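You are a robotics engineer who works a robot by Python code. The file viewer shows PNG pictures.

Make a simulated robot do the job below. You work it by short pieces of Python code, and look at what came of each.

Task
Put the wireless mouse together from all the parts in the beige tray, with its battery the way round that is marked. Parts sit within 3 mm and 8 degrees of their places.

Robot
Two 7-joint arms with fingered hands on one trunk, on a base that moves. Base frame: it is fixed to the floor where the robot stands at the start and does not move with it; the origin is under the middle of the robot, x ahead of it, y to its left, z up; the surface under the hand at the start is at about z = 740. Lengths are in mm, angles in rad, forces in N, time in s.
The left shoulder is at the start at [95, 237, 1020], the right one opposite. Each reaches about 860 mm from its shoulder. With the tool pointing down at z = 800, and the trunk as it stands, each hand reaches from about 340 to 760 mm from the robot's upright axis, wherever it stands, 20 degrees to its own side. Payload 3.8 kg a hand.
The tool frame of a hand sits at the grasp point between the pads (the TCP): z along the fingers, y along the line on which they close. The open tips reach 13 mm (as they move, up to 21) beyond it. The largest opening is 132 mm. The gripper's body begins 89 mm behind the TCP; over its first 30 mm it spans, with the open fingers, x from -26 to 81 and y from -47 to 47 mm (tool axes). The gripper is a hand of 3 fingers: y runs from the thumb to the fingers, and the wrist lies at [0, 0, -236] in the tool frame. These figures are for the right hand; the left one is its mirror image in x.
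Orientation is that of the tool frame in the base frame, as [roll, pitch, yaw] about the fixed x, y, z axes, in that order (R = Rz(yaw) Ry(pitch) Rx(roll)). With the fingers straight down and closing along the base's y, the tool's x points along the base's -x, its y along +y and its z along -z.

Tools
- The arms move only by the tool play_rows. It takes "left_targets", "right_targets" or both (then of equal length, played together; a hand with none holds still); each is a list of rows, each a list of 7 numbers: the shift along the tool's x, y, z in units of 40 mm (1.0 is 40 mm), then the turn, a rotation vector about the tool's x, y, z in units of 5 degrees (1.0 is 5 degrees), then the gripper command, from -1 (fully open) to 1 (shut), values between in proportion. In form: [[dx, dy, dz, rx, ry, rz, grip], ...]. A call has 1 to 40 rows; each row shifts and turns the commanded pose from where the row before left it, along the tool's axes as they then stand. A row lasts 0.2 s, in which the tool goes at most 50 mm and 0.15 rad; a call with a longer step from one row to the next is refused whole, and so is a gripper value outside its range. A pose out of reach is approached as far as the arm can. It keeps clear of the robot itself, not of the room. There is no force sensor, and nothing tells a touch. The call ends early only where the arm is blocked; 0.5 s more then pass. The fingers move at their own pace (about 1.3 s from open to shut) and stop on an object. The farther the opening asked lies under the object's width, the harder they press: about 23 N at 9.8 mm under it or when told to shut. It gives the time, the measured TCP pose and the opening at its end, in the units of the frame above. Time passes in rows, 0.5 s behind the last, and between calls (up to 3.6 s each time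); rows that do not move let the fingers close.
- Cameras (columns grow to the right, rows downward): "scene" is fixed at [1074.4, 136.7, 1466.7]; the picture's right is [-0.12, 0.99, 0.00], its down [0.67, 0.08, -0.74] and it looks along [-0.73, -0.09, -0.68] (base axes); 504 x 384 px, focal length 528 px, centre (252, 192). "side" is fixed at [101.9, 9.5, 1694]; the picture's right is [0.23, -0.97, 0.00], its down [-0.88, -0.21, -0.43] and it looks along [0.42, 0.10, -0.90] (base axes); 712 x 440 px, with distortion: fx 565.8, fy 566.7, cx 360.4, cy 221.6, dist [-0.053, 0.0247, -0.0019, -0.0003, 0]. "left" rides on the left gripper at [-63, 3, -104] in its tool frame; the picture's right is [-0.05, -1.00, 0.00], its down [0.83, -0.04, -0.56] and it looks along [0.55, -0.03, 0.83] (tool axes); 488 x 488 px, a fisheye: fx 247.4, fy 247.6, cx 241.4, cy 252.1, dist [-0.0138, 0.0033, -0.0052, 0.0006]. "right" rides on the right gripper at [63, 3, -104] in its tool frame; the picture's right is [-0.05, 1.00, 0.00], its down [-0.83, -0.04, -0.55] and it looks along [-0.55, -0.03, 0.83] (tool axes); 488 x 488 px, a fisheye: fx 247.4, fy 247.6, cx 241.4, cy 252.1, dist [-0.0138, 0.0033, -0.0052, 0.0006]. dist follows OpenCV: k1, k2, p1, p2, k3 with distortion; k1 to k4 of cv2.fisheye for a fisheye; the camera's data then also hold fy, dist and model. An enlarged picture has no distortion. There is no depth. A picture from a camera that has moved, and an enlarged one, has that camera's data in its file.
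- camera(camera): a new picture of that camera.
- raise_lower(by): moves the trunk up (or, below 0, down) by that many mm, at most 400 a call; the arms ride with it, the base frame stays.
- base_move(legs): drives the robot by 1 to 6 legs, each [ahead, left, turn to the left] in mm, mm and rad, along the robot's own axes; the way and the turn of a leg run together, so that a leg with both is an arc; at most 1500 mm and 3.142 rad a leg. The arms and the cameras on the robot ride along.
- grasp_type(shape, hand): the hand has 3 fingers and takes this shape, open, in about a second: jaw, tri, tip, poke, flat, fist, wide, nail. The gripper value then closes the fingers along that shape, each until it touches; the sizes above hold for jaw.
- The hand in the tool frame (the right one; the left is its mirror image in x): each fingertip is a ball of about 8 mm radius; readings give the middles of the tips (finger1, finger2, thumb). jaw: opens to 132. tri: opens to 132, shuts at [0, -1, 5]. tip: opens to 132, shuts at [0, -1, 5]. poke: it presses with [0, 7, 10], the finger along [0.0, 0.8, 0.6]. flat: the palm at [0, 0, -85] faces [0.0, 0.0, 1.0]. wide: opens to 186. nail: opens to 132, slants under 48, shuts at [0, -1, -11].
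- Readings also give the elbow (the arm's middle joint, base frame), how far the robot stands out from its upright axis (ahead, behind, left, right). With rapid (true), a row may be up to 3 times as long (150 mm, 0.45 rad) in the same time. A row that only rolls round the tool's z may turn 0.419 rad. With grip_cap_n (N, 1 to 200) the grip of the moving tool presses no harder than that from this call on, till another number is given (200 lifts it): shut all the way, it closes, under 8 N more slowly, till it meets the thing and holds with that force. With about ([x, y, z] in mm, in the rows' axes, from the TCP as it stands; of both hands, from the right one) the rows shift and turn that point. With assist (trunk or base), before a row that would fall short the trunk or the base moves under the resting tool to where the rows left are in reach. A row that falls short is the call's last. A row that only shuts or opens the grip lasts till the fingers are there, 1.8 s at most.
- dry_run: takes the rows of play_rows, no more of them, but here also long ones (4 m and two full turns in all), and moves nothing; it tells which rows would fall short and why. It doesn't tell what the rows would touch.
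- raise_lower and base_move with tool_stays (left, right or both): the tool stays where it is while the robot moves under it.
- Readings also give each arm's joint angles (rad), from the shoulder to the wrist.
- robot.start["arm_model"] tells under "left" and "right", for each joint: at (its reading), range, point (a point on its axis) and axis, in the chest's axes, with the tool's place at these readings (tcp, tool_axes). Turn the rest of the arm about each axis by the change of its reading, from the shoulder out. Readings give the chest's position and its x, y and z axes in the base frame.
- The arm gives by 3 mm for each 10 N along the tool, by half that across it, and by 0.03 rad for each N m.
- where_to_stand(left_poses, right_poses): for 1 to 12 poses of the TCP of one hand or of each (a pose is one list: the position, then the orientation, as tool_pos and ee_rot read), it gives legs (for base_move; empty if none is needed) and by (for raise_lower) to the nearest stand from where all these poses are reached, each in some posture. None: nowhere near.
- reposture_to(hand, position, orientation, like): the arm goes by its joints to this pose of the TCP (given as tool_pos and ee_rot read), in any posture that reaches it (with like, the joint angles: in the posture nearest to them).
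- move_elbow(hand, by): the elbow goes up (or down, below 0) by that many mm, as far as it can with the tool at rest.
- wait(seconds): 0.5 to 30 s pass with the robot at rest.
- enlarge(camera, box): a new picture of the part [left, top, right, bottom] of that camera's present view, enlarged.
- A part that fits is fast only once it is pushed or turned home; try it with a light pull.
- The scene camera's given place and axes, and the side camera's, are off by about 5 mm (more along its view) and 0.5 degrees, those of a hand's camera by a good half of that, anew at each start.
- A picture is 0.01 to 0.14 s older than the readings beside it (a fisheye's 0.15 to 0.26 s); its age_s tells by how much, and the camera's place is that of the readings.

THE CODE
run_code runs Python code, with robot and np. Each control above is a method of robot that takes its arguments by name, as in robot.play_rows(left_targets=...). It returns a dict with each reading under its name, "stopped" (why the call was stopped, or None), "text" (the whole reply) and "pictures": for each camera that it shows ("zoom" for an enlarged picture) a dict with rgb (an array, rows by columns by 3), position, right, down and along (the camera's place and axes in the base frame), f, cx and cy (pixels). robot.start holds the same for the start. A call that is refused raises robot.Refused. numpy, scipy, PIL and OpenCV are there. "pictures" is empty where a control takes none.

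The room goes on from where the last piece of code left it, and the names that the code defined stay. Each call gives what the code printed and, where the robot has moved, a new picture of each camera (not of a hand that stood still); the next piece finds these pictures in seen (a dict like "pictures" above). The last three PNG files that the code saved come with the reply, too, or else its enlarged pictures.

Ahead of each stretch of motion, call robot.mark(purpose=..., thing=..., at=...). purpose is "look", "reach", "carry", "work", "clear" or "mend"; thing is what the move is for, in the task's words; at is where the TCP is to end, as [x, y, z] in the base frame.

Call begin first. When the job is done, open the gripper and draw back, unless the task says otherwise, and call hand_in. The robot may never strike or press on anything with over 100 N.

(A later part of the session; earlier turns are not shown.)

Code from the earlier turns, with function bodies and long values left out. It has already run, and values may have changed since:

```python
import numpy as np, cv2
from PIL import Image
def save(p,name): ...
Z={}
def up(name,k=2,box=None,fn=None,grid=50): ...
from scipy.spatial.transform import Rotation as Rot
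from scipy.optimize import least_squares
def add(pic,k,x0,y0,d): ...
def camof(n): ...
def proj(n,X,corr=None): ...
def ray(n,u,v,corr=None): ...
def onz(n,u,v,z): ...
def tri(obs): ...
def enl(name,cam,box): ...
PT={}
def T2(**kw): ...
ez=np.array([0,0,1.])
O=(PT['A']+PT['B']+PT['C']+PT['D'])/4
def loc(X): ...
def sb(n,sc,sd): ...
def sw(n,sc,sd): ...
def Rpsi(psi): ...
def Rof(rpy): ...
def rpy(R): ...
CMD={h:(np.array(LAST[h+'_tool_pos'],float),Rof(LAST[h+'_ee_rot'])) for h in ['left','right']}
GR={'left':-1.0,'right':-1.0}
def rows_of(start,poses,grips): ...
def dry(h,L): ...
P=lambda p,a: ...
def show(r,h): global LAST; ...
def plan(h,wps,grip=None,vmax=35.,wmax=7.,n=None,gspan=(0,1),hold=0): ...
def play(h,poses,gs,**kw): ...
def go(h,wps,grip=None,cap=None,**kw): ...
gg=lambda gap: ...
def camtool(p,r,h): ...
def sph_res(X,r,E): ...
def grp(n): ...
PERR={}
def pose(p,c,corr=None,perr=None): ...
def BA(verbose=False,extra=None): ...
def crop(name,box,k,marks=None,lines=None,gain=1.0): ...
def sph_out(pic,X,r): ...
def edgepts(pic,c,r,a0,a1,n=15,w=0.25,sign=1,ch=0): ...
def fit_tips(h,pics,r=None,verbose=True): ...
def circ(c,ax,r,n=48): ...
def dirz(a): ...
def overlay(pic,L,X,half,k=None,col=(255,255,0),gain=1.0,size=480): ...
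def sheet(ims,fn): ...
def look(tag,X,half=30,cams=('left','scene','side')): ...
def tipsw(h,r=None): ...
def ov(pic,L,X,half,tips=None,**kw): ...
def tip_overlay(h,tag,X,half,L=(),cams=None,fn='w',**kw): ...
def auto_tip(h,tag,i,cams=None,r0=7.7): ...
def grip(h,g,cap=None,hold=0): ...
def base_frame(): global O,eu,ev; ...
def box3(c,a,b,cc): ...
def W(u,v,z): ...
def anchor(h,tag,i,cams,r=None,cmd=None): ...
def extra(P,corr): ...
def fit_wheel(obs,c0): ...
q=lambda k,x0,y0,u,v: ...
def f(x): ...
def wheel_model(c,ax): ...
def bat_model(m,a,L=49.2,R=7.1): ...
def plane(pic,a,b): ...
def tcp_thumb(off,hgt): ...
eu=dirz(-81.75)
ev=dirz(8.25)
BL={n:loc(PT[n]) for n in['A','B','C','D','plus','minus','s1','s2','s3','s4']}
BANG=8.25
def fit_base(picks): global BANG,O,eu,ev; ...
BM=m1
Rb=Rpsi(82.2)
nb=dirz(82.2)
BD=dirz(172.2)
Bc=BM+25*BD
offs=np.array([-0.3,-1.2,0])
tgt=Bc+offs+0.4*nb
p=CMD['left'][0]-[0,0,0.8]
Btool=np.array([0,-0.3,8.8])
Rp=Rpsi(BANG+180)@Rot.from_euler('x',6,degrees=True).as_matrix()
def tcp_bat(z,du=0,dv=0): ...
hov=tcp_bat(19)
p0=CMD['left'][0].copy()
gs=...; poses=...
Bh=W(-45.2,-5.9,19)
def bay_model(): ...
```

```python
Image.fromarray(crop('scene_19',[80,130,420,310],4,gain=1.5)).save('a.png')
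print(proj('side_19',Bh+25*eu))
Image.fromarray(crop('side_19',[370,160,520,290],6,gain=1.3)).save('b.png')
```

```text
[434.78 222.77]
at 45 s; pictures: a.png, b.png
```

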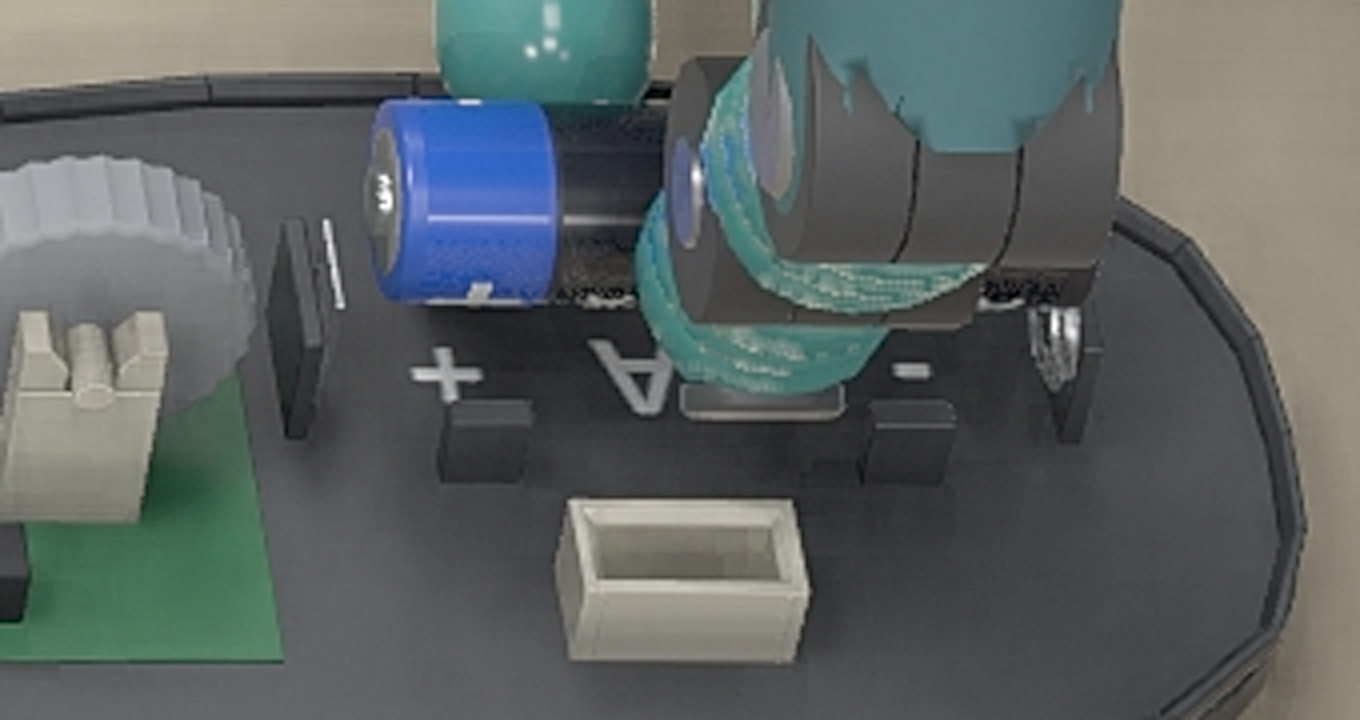

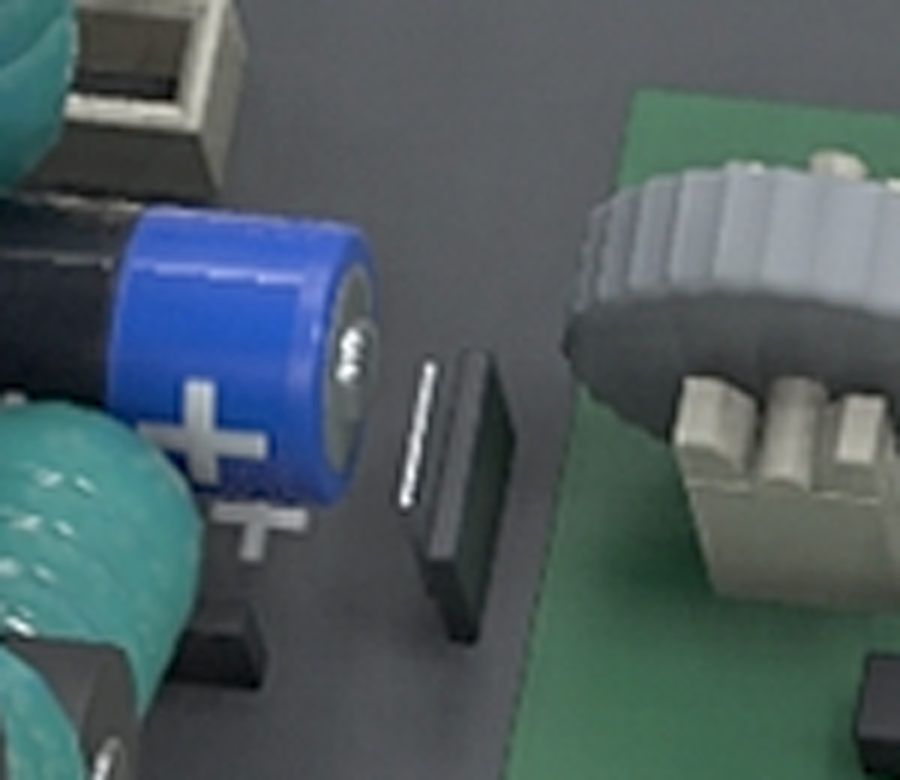

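```python
def gkey(pic): return (camof(pic),)+tuple(np.round(Z[pic]['position'],1))
def register(picks,sig=np.array([1.5,1.5,1.5,.2,.2,.2])):
    g=gkey(picks[0][0])
    def f(x):
        PERR[g]=x
        return np.concatenate([x/sig]+[(proj(pic,W(*(BL[n] if isinstance(n,str) else n)))-q(k,x0,y0,*uv))/.7 for pic,k,x0,y0,d in picks for n,uv in d.items()])
    s=least_squares(f,np.zeros(6)); PERR[g]=s.x; print('reg',s.x,'res',s.fun[6:].round(1))
register([('left_19',2,0,0,dict(s1=(729,456),s4=(648,455),C=(336,886),B=(642,876)))])
P_,e=T2(scene_19=(4,80,130,385,200),side_19=(6,370,160,350,365)); print('plus face',loc(P_),e)
M_=onz('left_19',499/2,279/2,P_[2]); print('minus face',loc(M_), np.linalg.norm(P_-M_))
print('minus wall',loc(onz('left_19',427/2,238/2,O[2]+10.8)),loc(onz('left_19',558/2,238/2,O[2]+10.8)),loc(onz('left_19',415/2,190/2,O[2])),loc(onz('left_19',542/2,190/2,O[2])))
print('spring tip',loc(onz('left_19',495/2,254/2,O[2]+10)))
a=(P_-M_)/np.linalg.norm(P_-M_)
sheet([overlay(c+'_19',bat_model(M_,a,np.linalg.norm(P_-M_),7.0)+bay_model(),Bh-[0,0,5],40,gain=1.4) for c in['left','scene','side']],'w')
```

```text
reg [ 0.92 -1.57 -1.53  0.15 -0.16  0.17] res [-0.2 -0.1  1.2  0.4 -1.   0.3 -0.1 -0.7]
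plus face [-22.04  -5.77  19.62] [0.08 0.08]
minus face [-71.76  -6.16  19.62] 49.71929895014421
minus wall [-72.37 -11.42  10.8 ] [-72.51   0.09  10.8 ] [-73.52 -11.73   0.  ] [-73.72   0.19   0.  ]
spring tip [-70.78  -5.28  10.  ]
at 45 s; pictures: w.png
```

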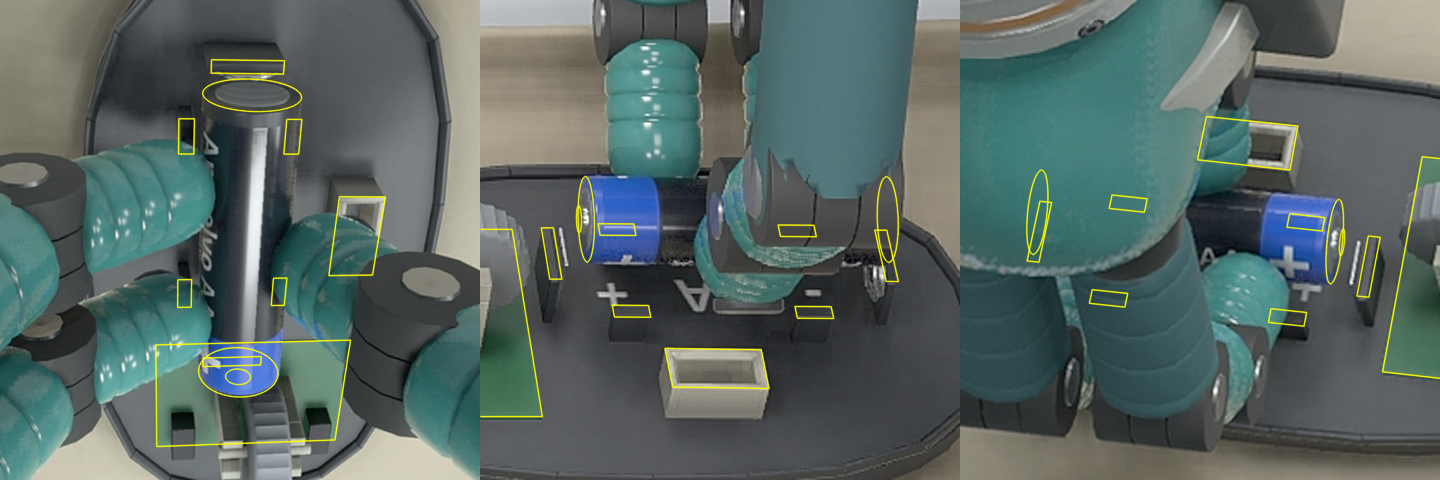

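```python
p0=CMD['left'][0].copy(); d=1.6*eu
r=go('left',[(p0+d+[0,0,-0.5],Rp),(p0+d+[0,0,-5.0],Rp)],vmax=1.6,hold=2)
Bh=W(-45.2,-5.9,14.6)
look('20',Bh-[0,0,3],42)
sheet([overlay(c+'_20',[],Bh-[0,0,3],36,gain=1.4) for c in['left','scene','side']],'w')
Image.fromarray(crop('scene_20',[80,120,420,300],4,lines=[(proj('scene_20',l),(255,255,0)) for l in bat_model(W(-70.1,-5.9,14.6),eu,49.7,7.0)],gain=1.5)).save('a.png')
```

```text
t 46.4 stopped None pos [471.7, 262.5, 775.7] cmd [471.91 261.55 774.97] rot err(deg) [-0.1  -0.12 -0.33] gap 9.5 tip
 tips [[-12.2, 12.7, 4.6], [12.0, 13.2, 5.1], [-0.3, -13.1, 3.8]] q [1.532, 1.45, -0.96, 2.133, -1.679, 1.496, 1.176] chest [52.3, -0.1, 1023.8] base [-3.5, -2.9, 0.001]
at 46 s; pictures: scene, left, side, w.png, a.png
```

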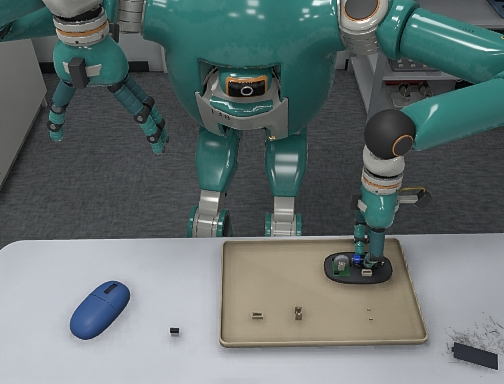

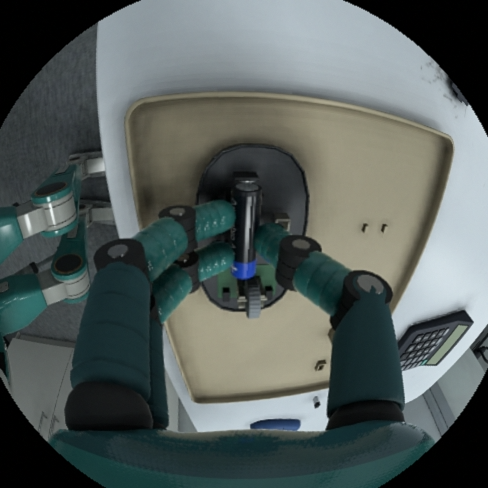

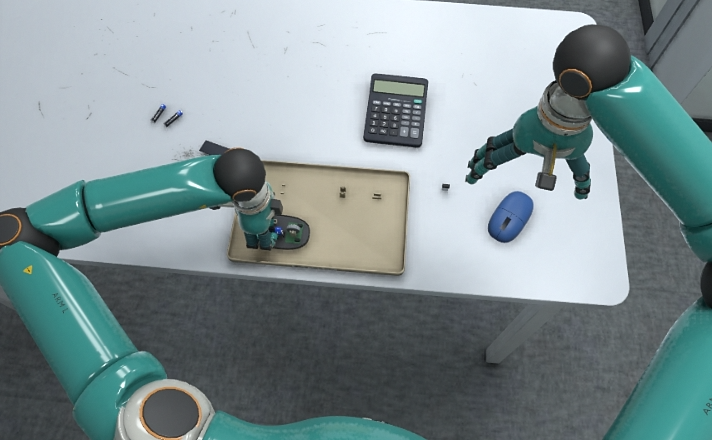

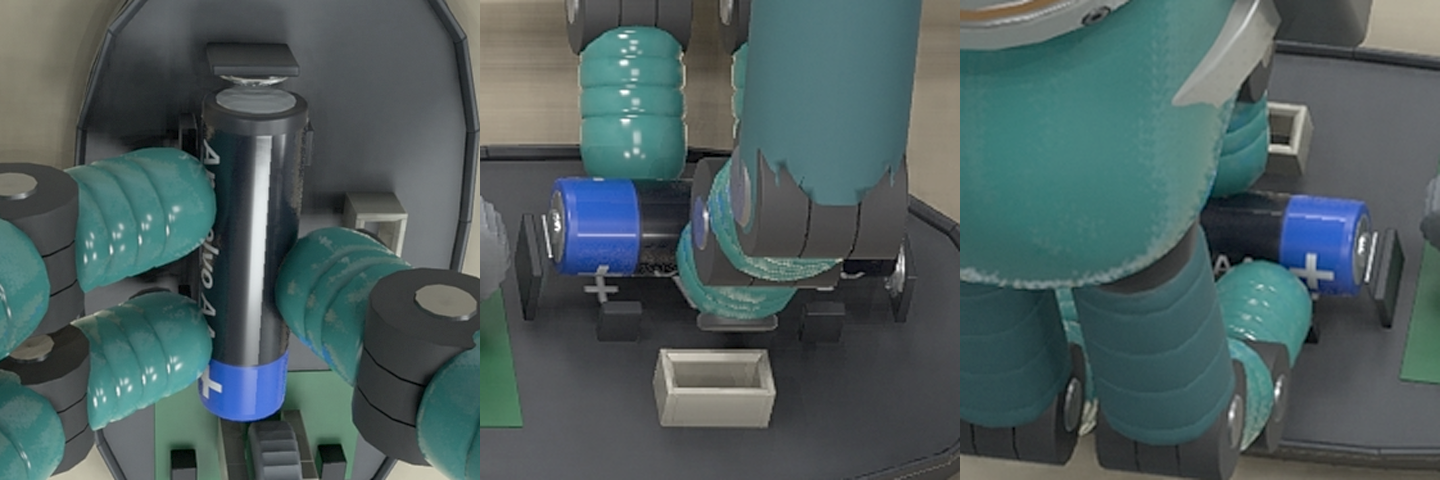

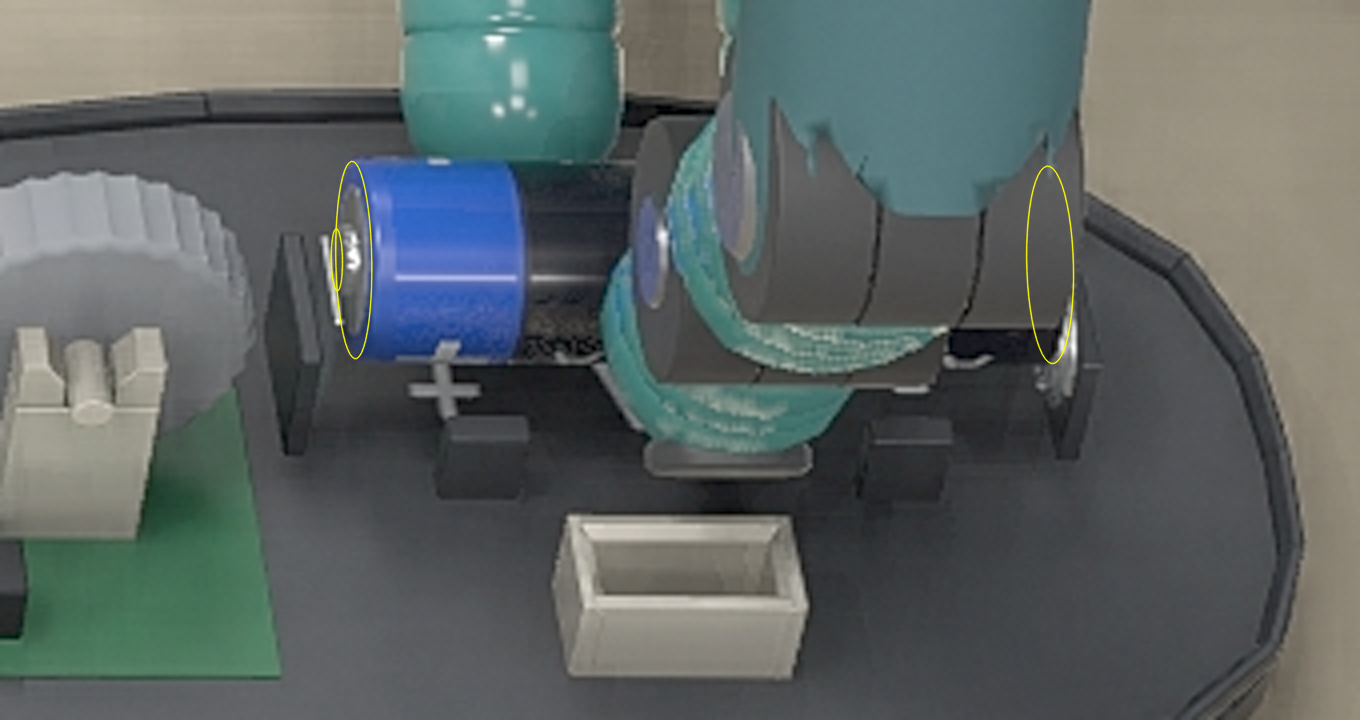

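```python
p0=CMD['left'][0].copy()
r=go('left',[(p0+[0,0,-4.0],Rp)],vmax=1.6,hold=2)
Bh=W(-45.2,-5.9,10.6)
look('21',Bh,42)
sheet([overlay(c+'_21',[],Bh,36,gain=1.4) for c in['left','scene','side']],'w')
Image.fromarray(crop('scene_21',[80,110,420,290],4,lines=[(proj('scene_21',l),(255,255,0)) for l in bat_model(W(-70.1,-5.9,10.6),eu,49.7,7.0)+bay_model()],gain=1.5)).save('a.png')
```

```text
t 47.9 stopped None pos [471.1, 261.6, 773.3] cmd [471.91 261.55 770.97] rot err(deg) [-0.1  -0.18 -0.33] gap 9.5 tip
 tips [[-12.2, 12.7, 4.6], [12.0, 13.2, 5.1], [-0.3, -13.1, 3.8]] q [1.529, 1.445, -0.962, 2.133, -1.688, 1.492, 1.18] chest [52.1, -0.2, 1023.8] base [-3.5, -2.9, 0.001]
at 48 s; pictures: scene, side, w.png, a.png
```

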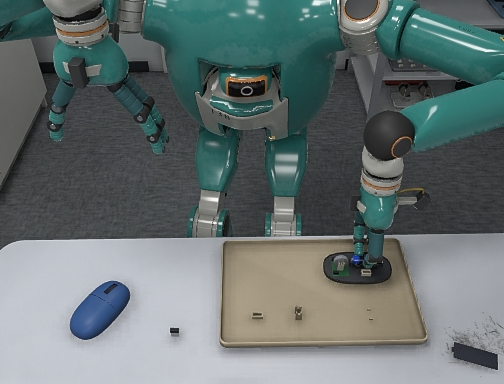

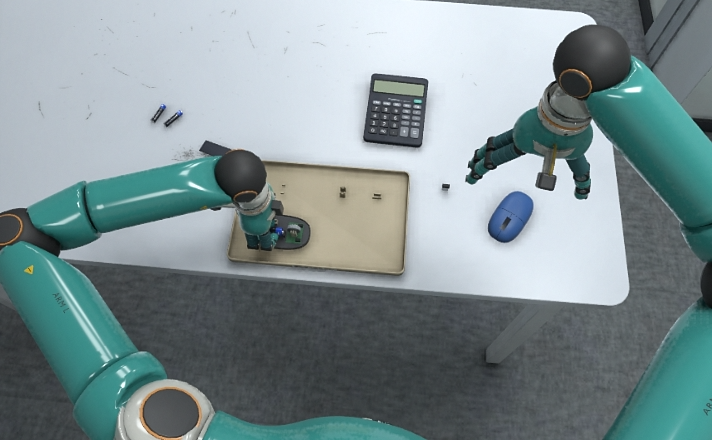

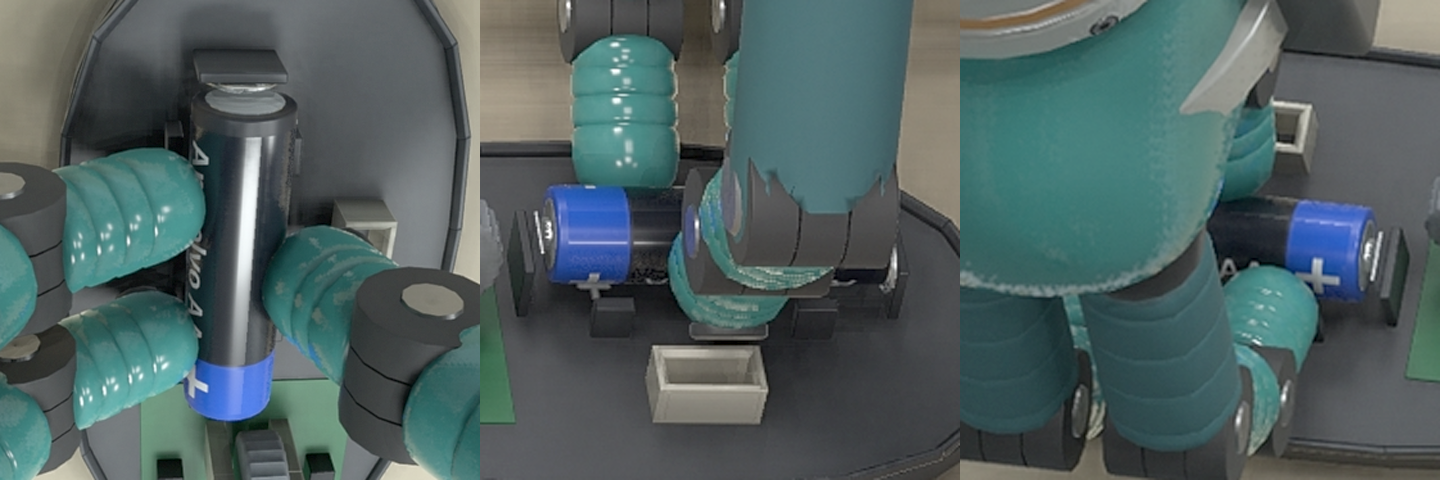

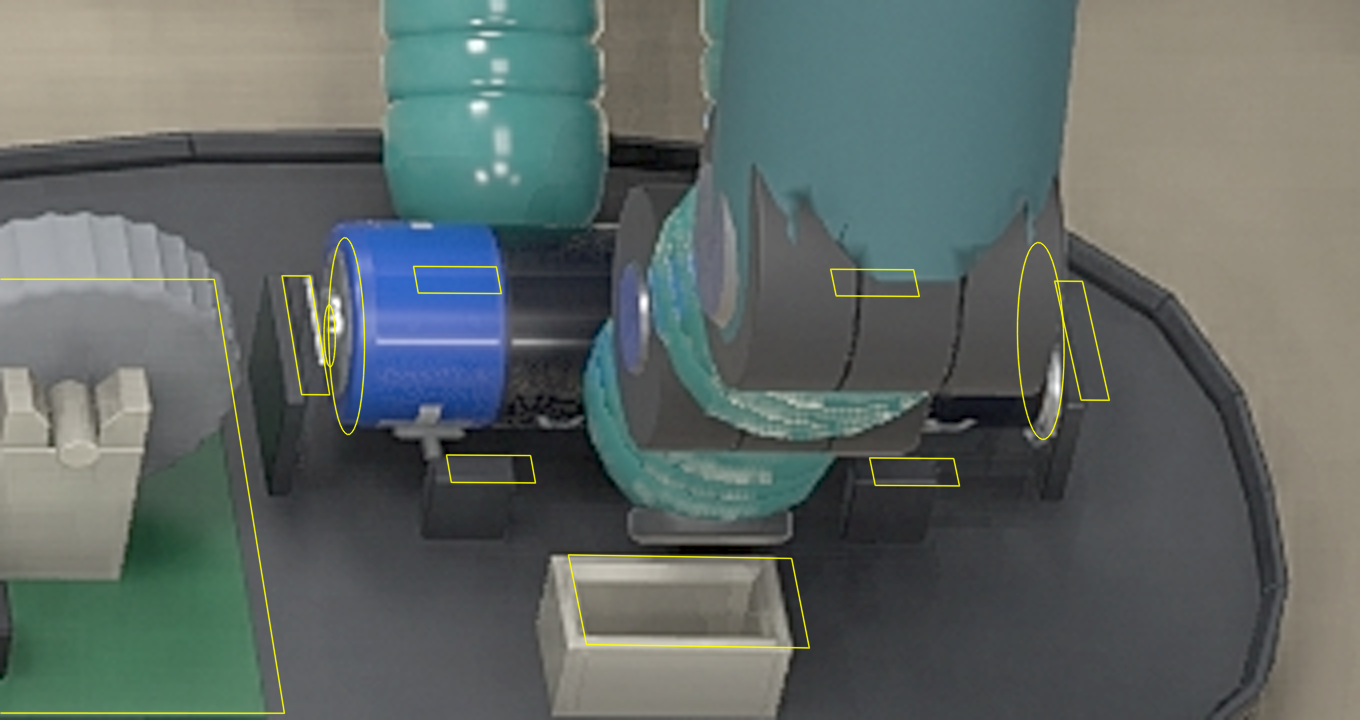

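```python
p1=CMD['left'][0]+[0,0,1.6]
r=play('left',[(p1,Rp)]*7,[1,1,gg(9),gg(14),gg(18.5),gg(18.5),gg(18.5)])
look('22',Bh,42)
sheet([overlay(c+'_22',[],Bh,36,gain=1.4) for c in['left','scene','side']],'w')
Image.fromarray(crop('scene_22',[80,110,420,290],4,lines=[(proj('scene_22',l),(255,255,0)) for l in bat_model(W(-69.0,-5.9,7.1),eu,49.7,7.0)+bay_model()],gain=1.5)).save('a.png')
```

```text
t 49.8 stopped None pos [470.9, 261.9, 773.5] cmd [471.91 261.55 772.57] rot err(deg) [-0.1  -0.18 -0.33] gap 17.7 tip
 tips [[-11.4, 16.9, 5.2], [11.9, 16.7, 5.4], [-0.1, -17.1, 3.1]] q [1.529, 1.447, -0.962, 2.133, -1.686, 1.492, 1.178] chest [52.2, -0.1, 1023.8] base [-3.5, -2.9, 0.001]
at 50 s; pictures: scene, left, side, w.png, a.png
```

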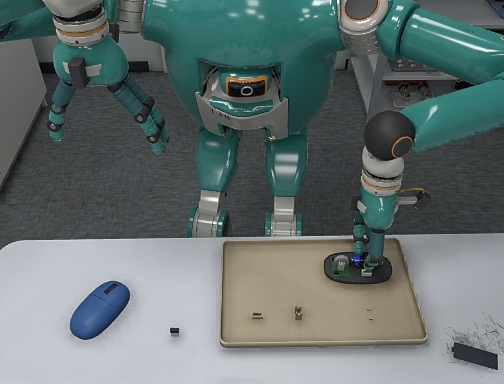

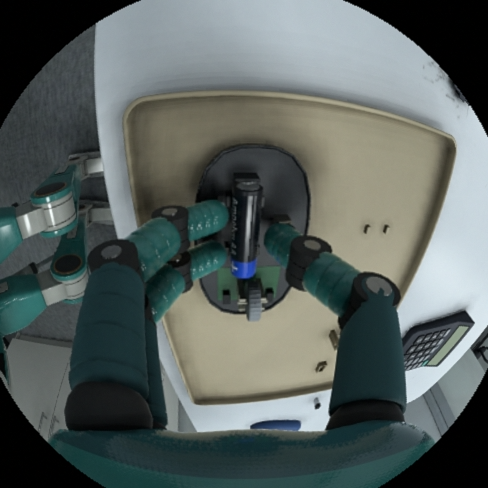

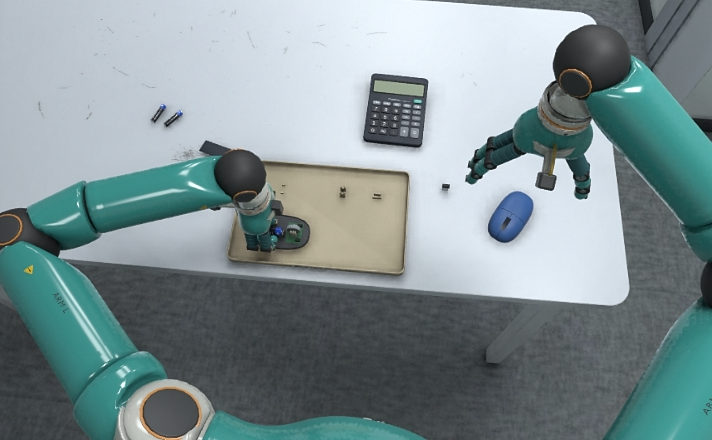

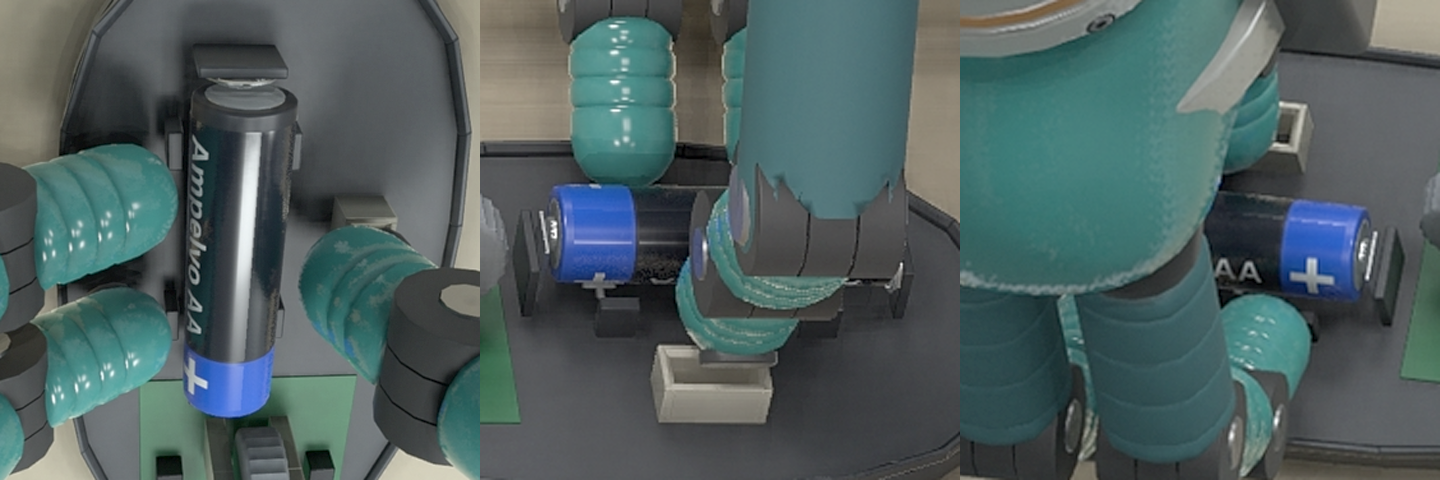

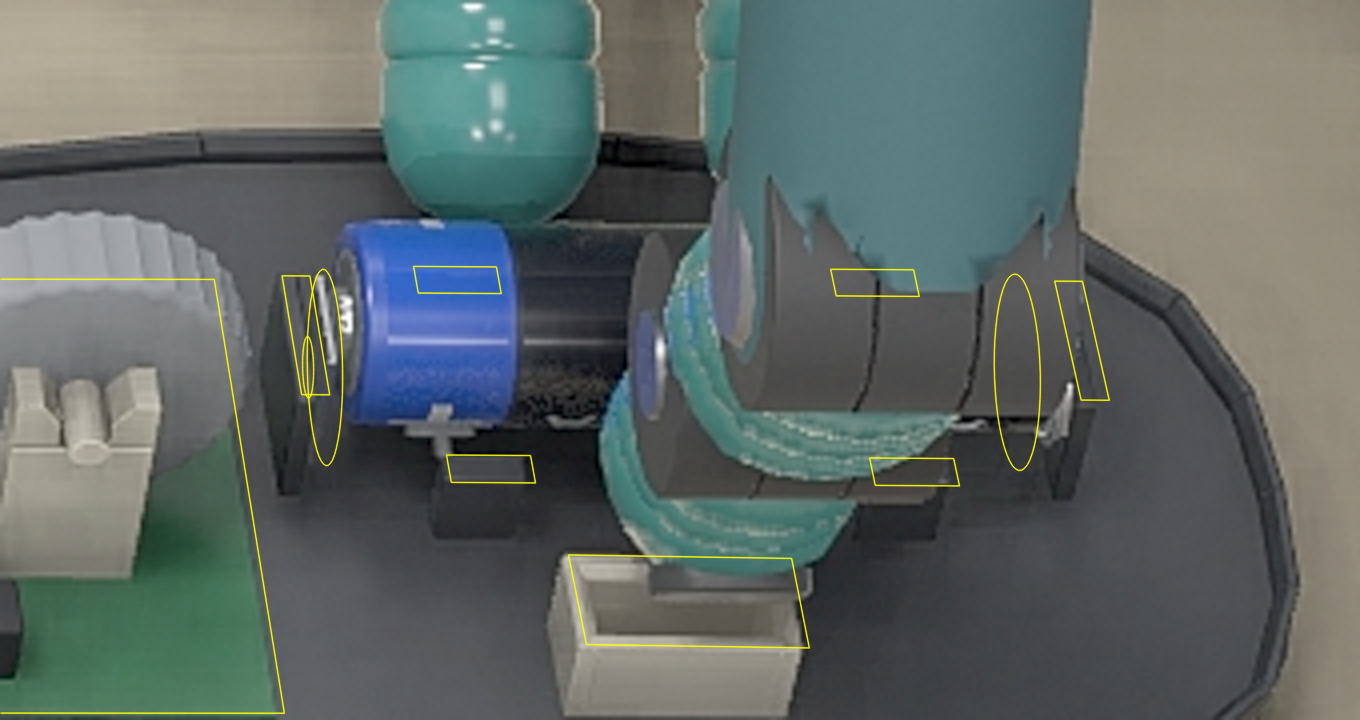

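```python
Rq=Rpsi(BANG+180)
# keep the tips' middle over the battery axis as the hand comes upright
mid=CMD['left'][0]+Rp@np.array([0,-0.2,8.8]); mid[2]=0
def tcp_press(h): return np.array([mid[0],mid[1],O[2]+h+4.6-0.6])-Rq@np.array([0,-0.4,0])
robot.mark(purpose='work',thing='battery',at=tcp_press(15).tolist())
a,ga=plan('left',[(tcp_press(27),Rq)],vmax=4,wmax=2.5)
poses=a+[(tcp_press(27),Rq)]+[(tcp_press(h),Rq) for h in(26,24.5,23,21.5,20,18.5,17,16,16,16)]
gs=[GR['left']]*(len(a)-1)+[gg(8),1.0]+[1.0]*10
r=play('left',poses,gs,grip_cap_n=200)
look('23',Bh,42)
sheet([overlay(c+'_23',[],Bh,36,gain=1.4) for c in['left','scene','side']],'w')
Image.fromarray(crop('scene_23',[80,110,420,290],4,lines=[(proj('scene_23',l),(255,255,0)) for l in bat_model(W(-69.6,-5.9,7.1),eu,49.7,7.0)+bay_model()],gain=1.5)).save('a.png')
```

```text
t 54.2 stopped None pos [471.4, 261.7, 776.7] cmd [472.62 261.63 772.25] rot err(deg) [-0.19  0.13 -0.16] gap 0.0 tip
 tips [[-11.5, 4.8, 4.1], [11.4, 3.3, 3.6], [0.5, -0.6, 0.7]] q [1.555, 1.405, -0.96, 2.032, -1.583, 1.56, 1.115] chest [51.8, -0.2, 1023.8] base [-3.5, -2.9, 0.001]
at 54 s; pictures: scene, left, side, w.png, a.png
```

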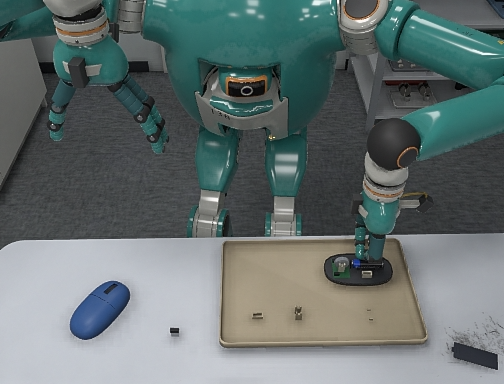

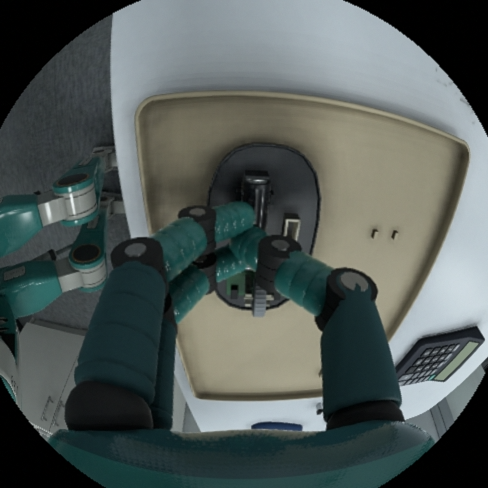

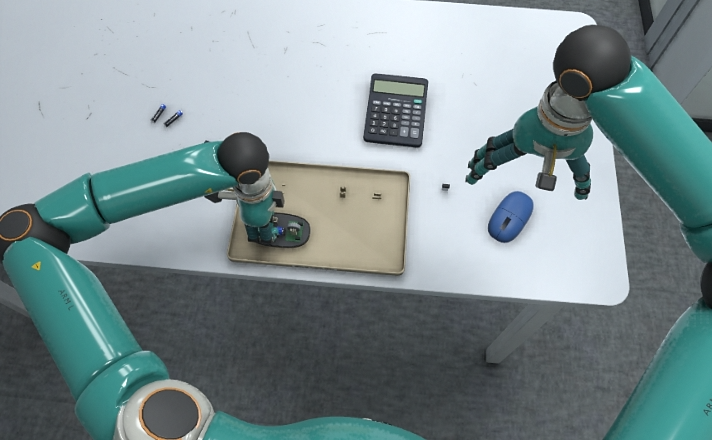

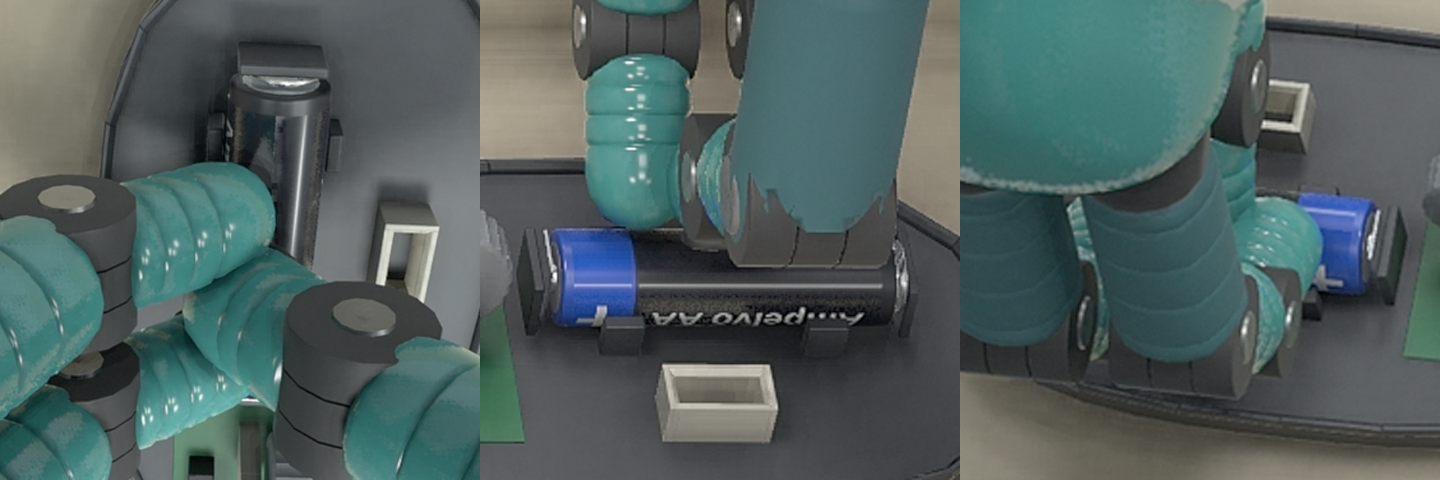

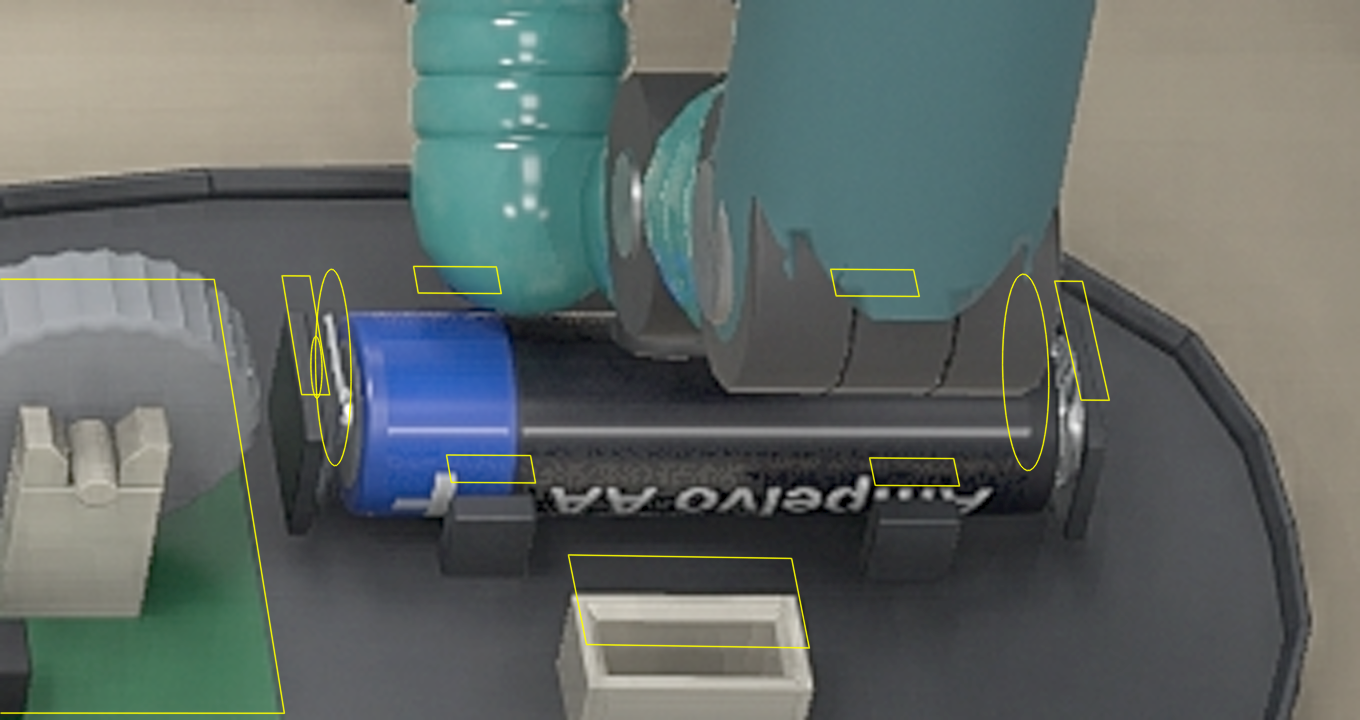

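```python
def rec_model(foot,R,hl=7.15,hw=3.25,hh=5.5,H=17.0,pl=6.0,pw=2.25):
    a,b,c=R[:,0],R[:,1],R[:,2]
    return box3(foot+c*(H-hh/2),a*hl,b*hw,c*hh/2)+box3(foot+c*(H-hh)/2,a*pl,b*pw,c*(H-hh)/2)
def Rz(a): return Rot.from_euler('z',a,degrees=True).as_matrix()
for n,(sc,sd) in dict(p1=((219,474),None),).items(): pass
zt=740.1
for pic,k,x0,y0,pts in [('scene_rec',6,200,140,[(219,474),(497,478)]),('side_rec',6,220,170,[(172,440),(392,462)]),('right_rec',6,190,190,[(62,228),(352,180)])]:
    a,b=[onz(pic,*q(k,x0,y0,*p),zt) for p in pts]; d=b-a; print(pic,a,b,np.linalg.norm(d),np.degrees(np.arctan2(d[1],d[0]))%180)
print(PT['rt'])
RF=np.array([PT['rt'][0],PT['rt'][1],zt]); RA=98.0
sheet([overlay(p,rec_model(RF,Rz(RA)),RF+[0,0,9],13,gain=1.3) for p in['right_rec','scene_rec','side_rec']],'w')
dry('left',[((472,262,815),186.5),((560,110,830),187),((643,-37,800),188),((643,-37,759),188)])
```

```text
scene_rec [645.8 -42.2 740.1] [644.53 -30.17 740.1 ] 12.095757666059445 96.03801680448002
side_rec [639.82 -30.88 740.1 ] [641.18 -42.68 740.1 ] 11.875557097824451 96.53935747404459
right_rec [641.53 -42.38 740.1 ] [640.05 -31.21 740.1 ] 11.268311741248514 97.5429602651846
[642.84 -36.46 756.97]
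every row is in reach
left fingertips at the last pose, as now bent (base frame): [[637.0, -26.0, 756.0], [641.0, -49.0, 756.0], [644.0, -37.0, 759.0]]
at 54 s; pictures: scene, side, w.png
```

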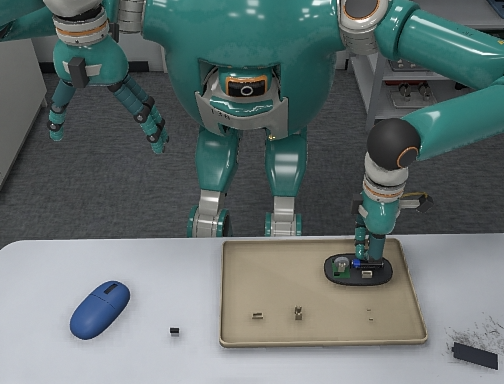

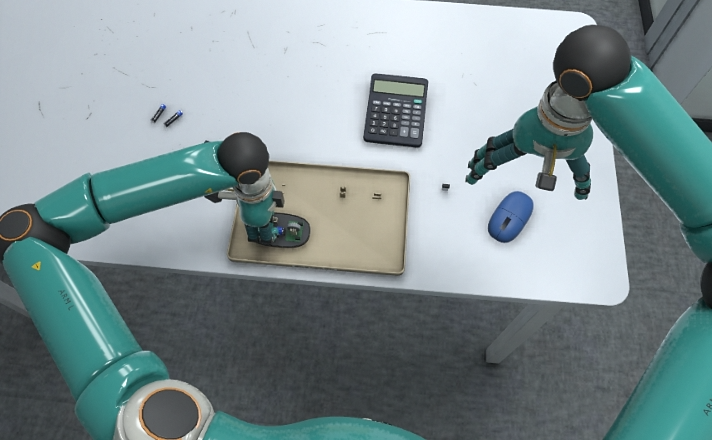

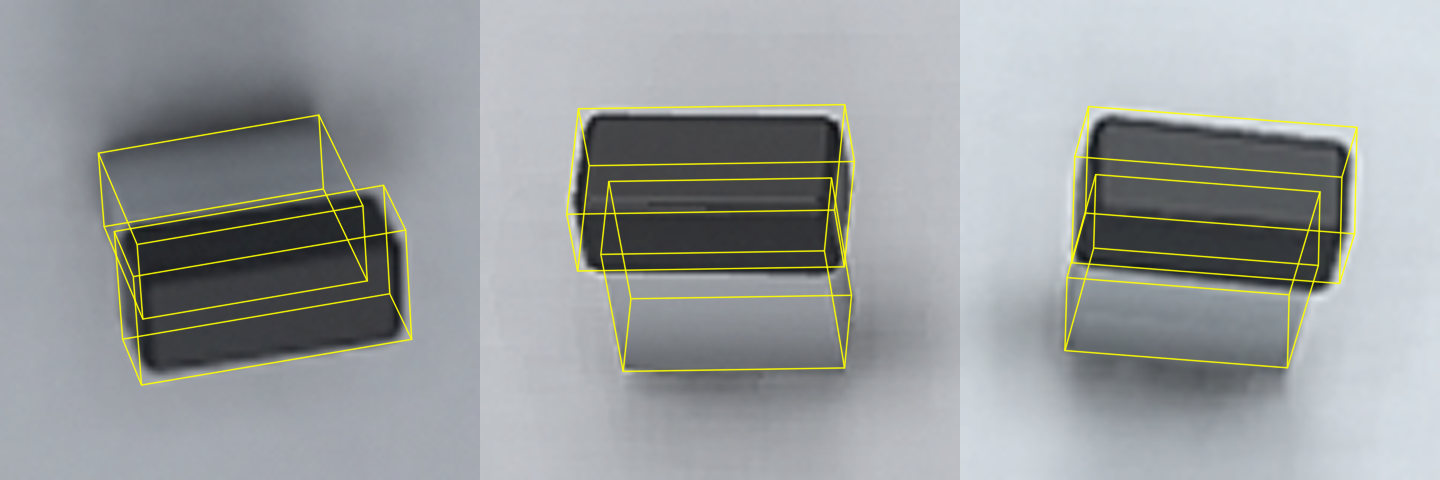

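```python
RA=96.5; Rr=Rpsi(186.5)
tgt=RF+[0,0,14.0+4.7-0.5]; tgt=tgt-Rr@np.array([0,0.4,0]); print(tgt)
robot.mark(purpose='reach',thing='receiver',at=tgt.tolist())
p0=CMD['left'][0].copy()
r=go('left',[(p0+[0,0,22],Rq),(p0+[12,-22,40],Rq),((p0+tgt)/2+[0,0,52],Rr),(tgt+[-6,10,36],Rr),(tgt+[0,0,16],Rr),(tgt,Rr)],grip=gg(17),vmax=32,gspan=(.15,.4),hold=3,cap=6)
look('24',RF+[0,0,11],26)
tip_overlay('left','24',RF+[0,0,11],26,L=rec_model(RF,Rz(RA),7,3,6))
up('left_24',2)
```

```text
[643.24 -36.41 758.3 ]
t 58.3 stopped None pos [642.7, -37.1, 759.6] cmd [643.24 -36.41 758.3 ] rot err(deg) [ 0.   -0.03 -0.09] gap 16.3 tip
 tips [[-11.9, 16.6, 5.5], [12.6, 17.9, 4.9], [-0.4, -18.0, 4.1]] q [2.03, 0.267, -1.166, 0.628, -1.754, 1.571, 0.894] chest [50.8, -0.2, 1025.5] base [-3.5, -2.9, 0.001]
at 58 s; pictures: scene, left, side, w.png, left_24_up.png
```

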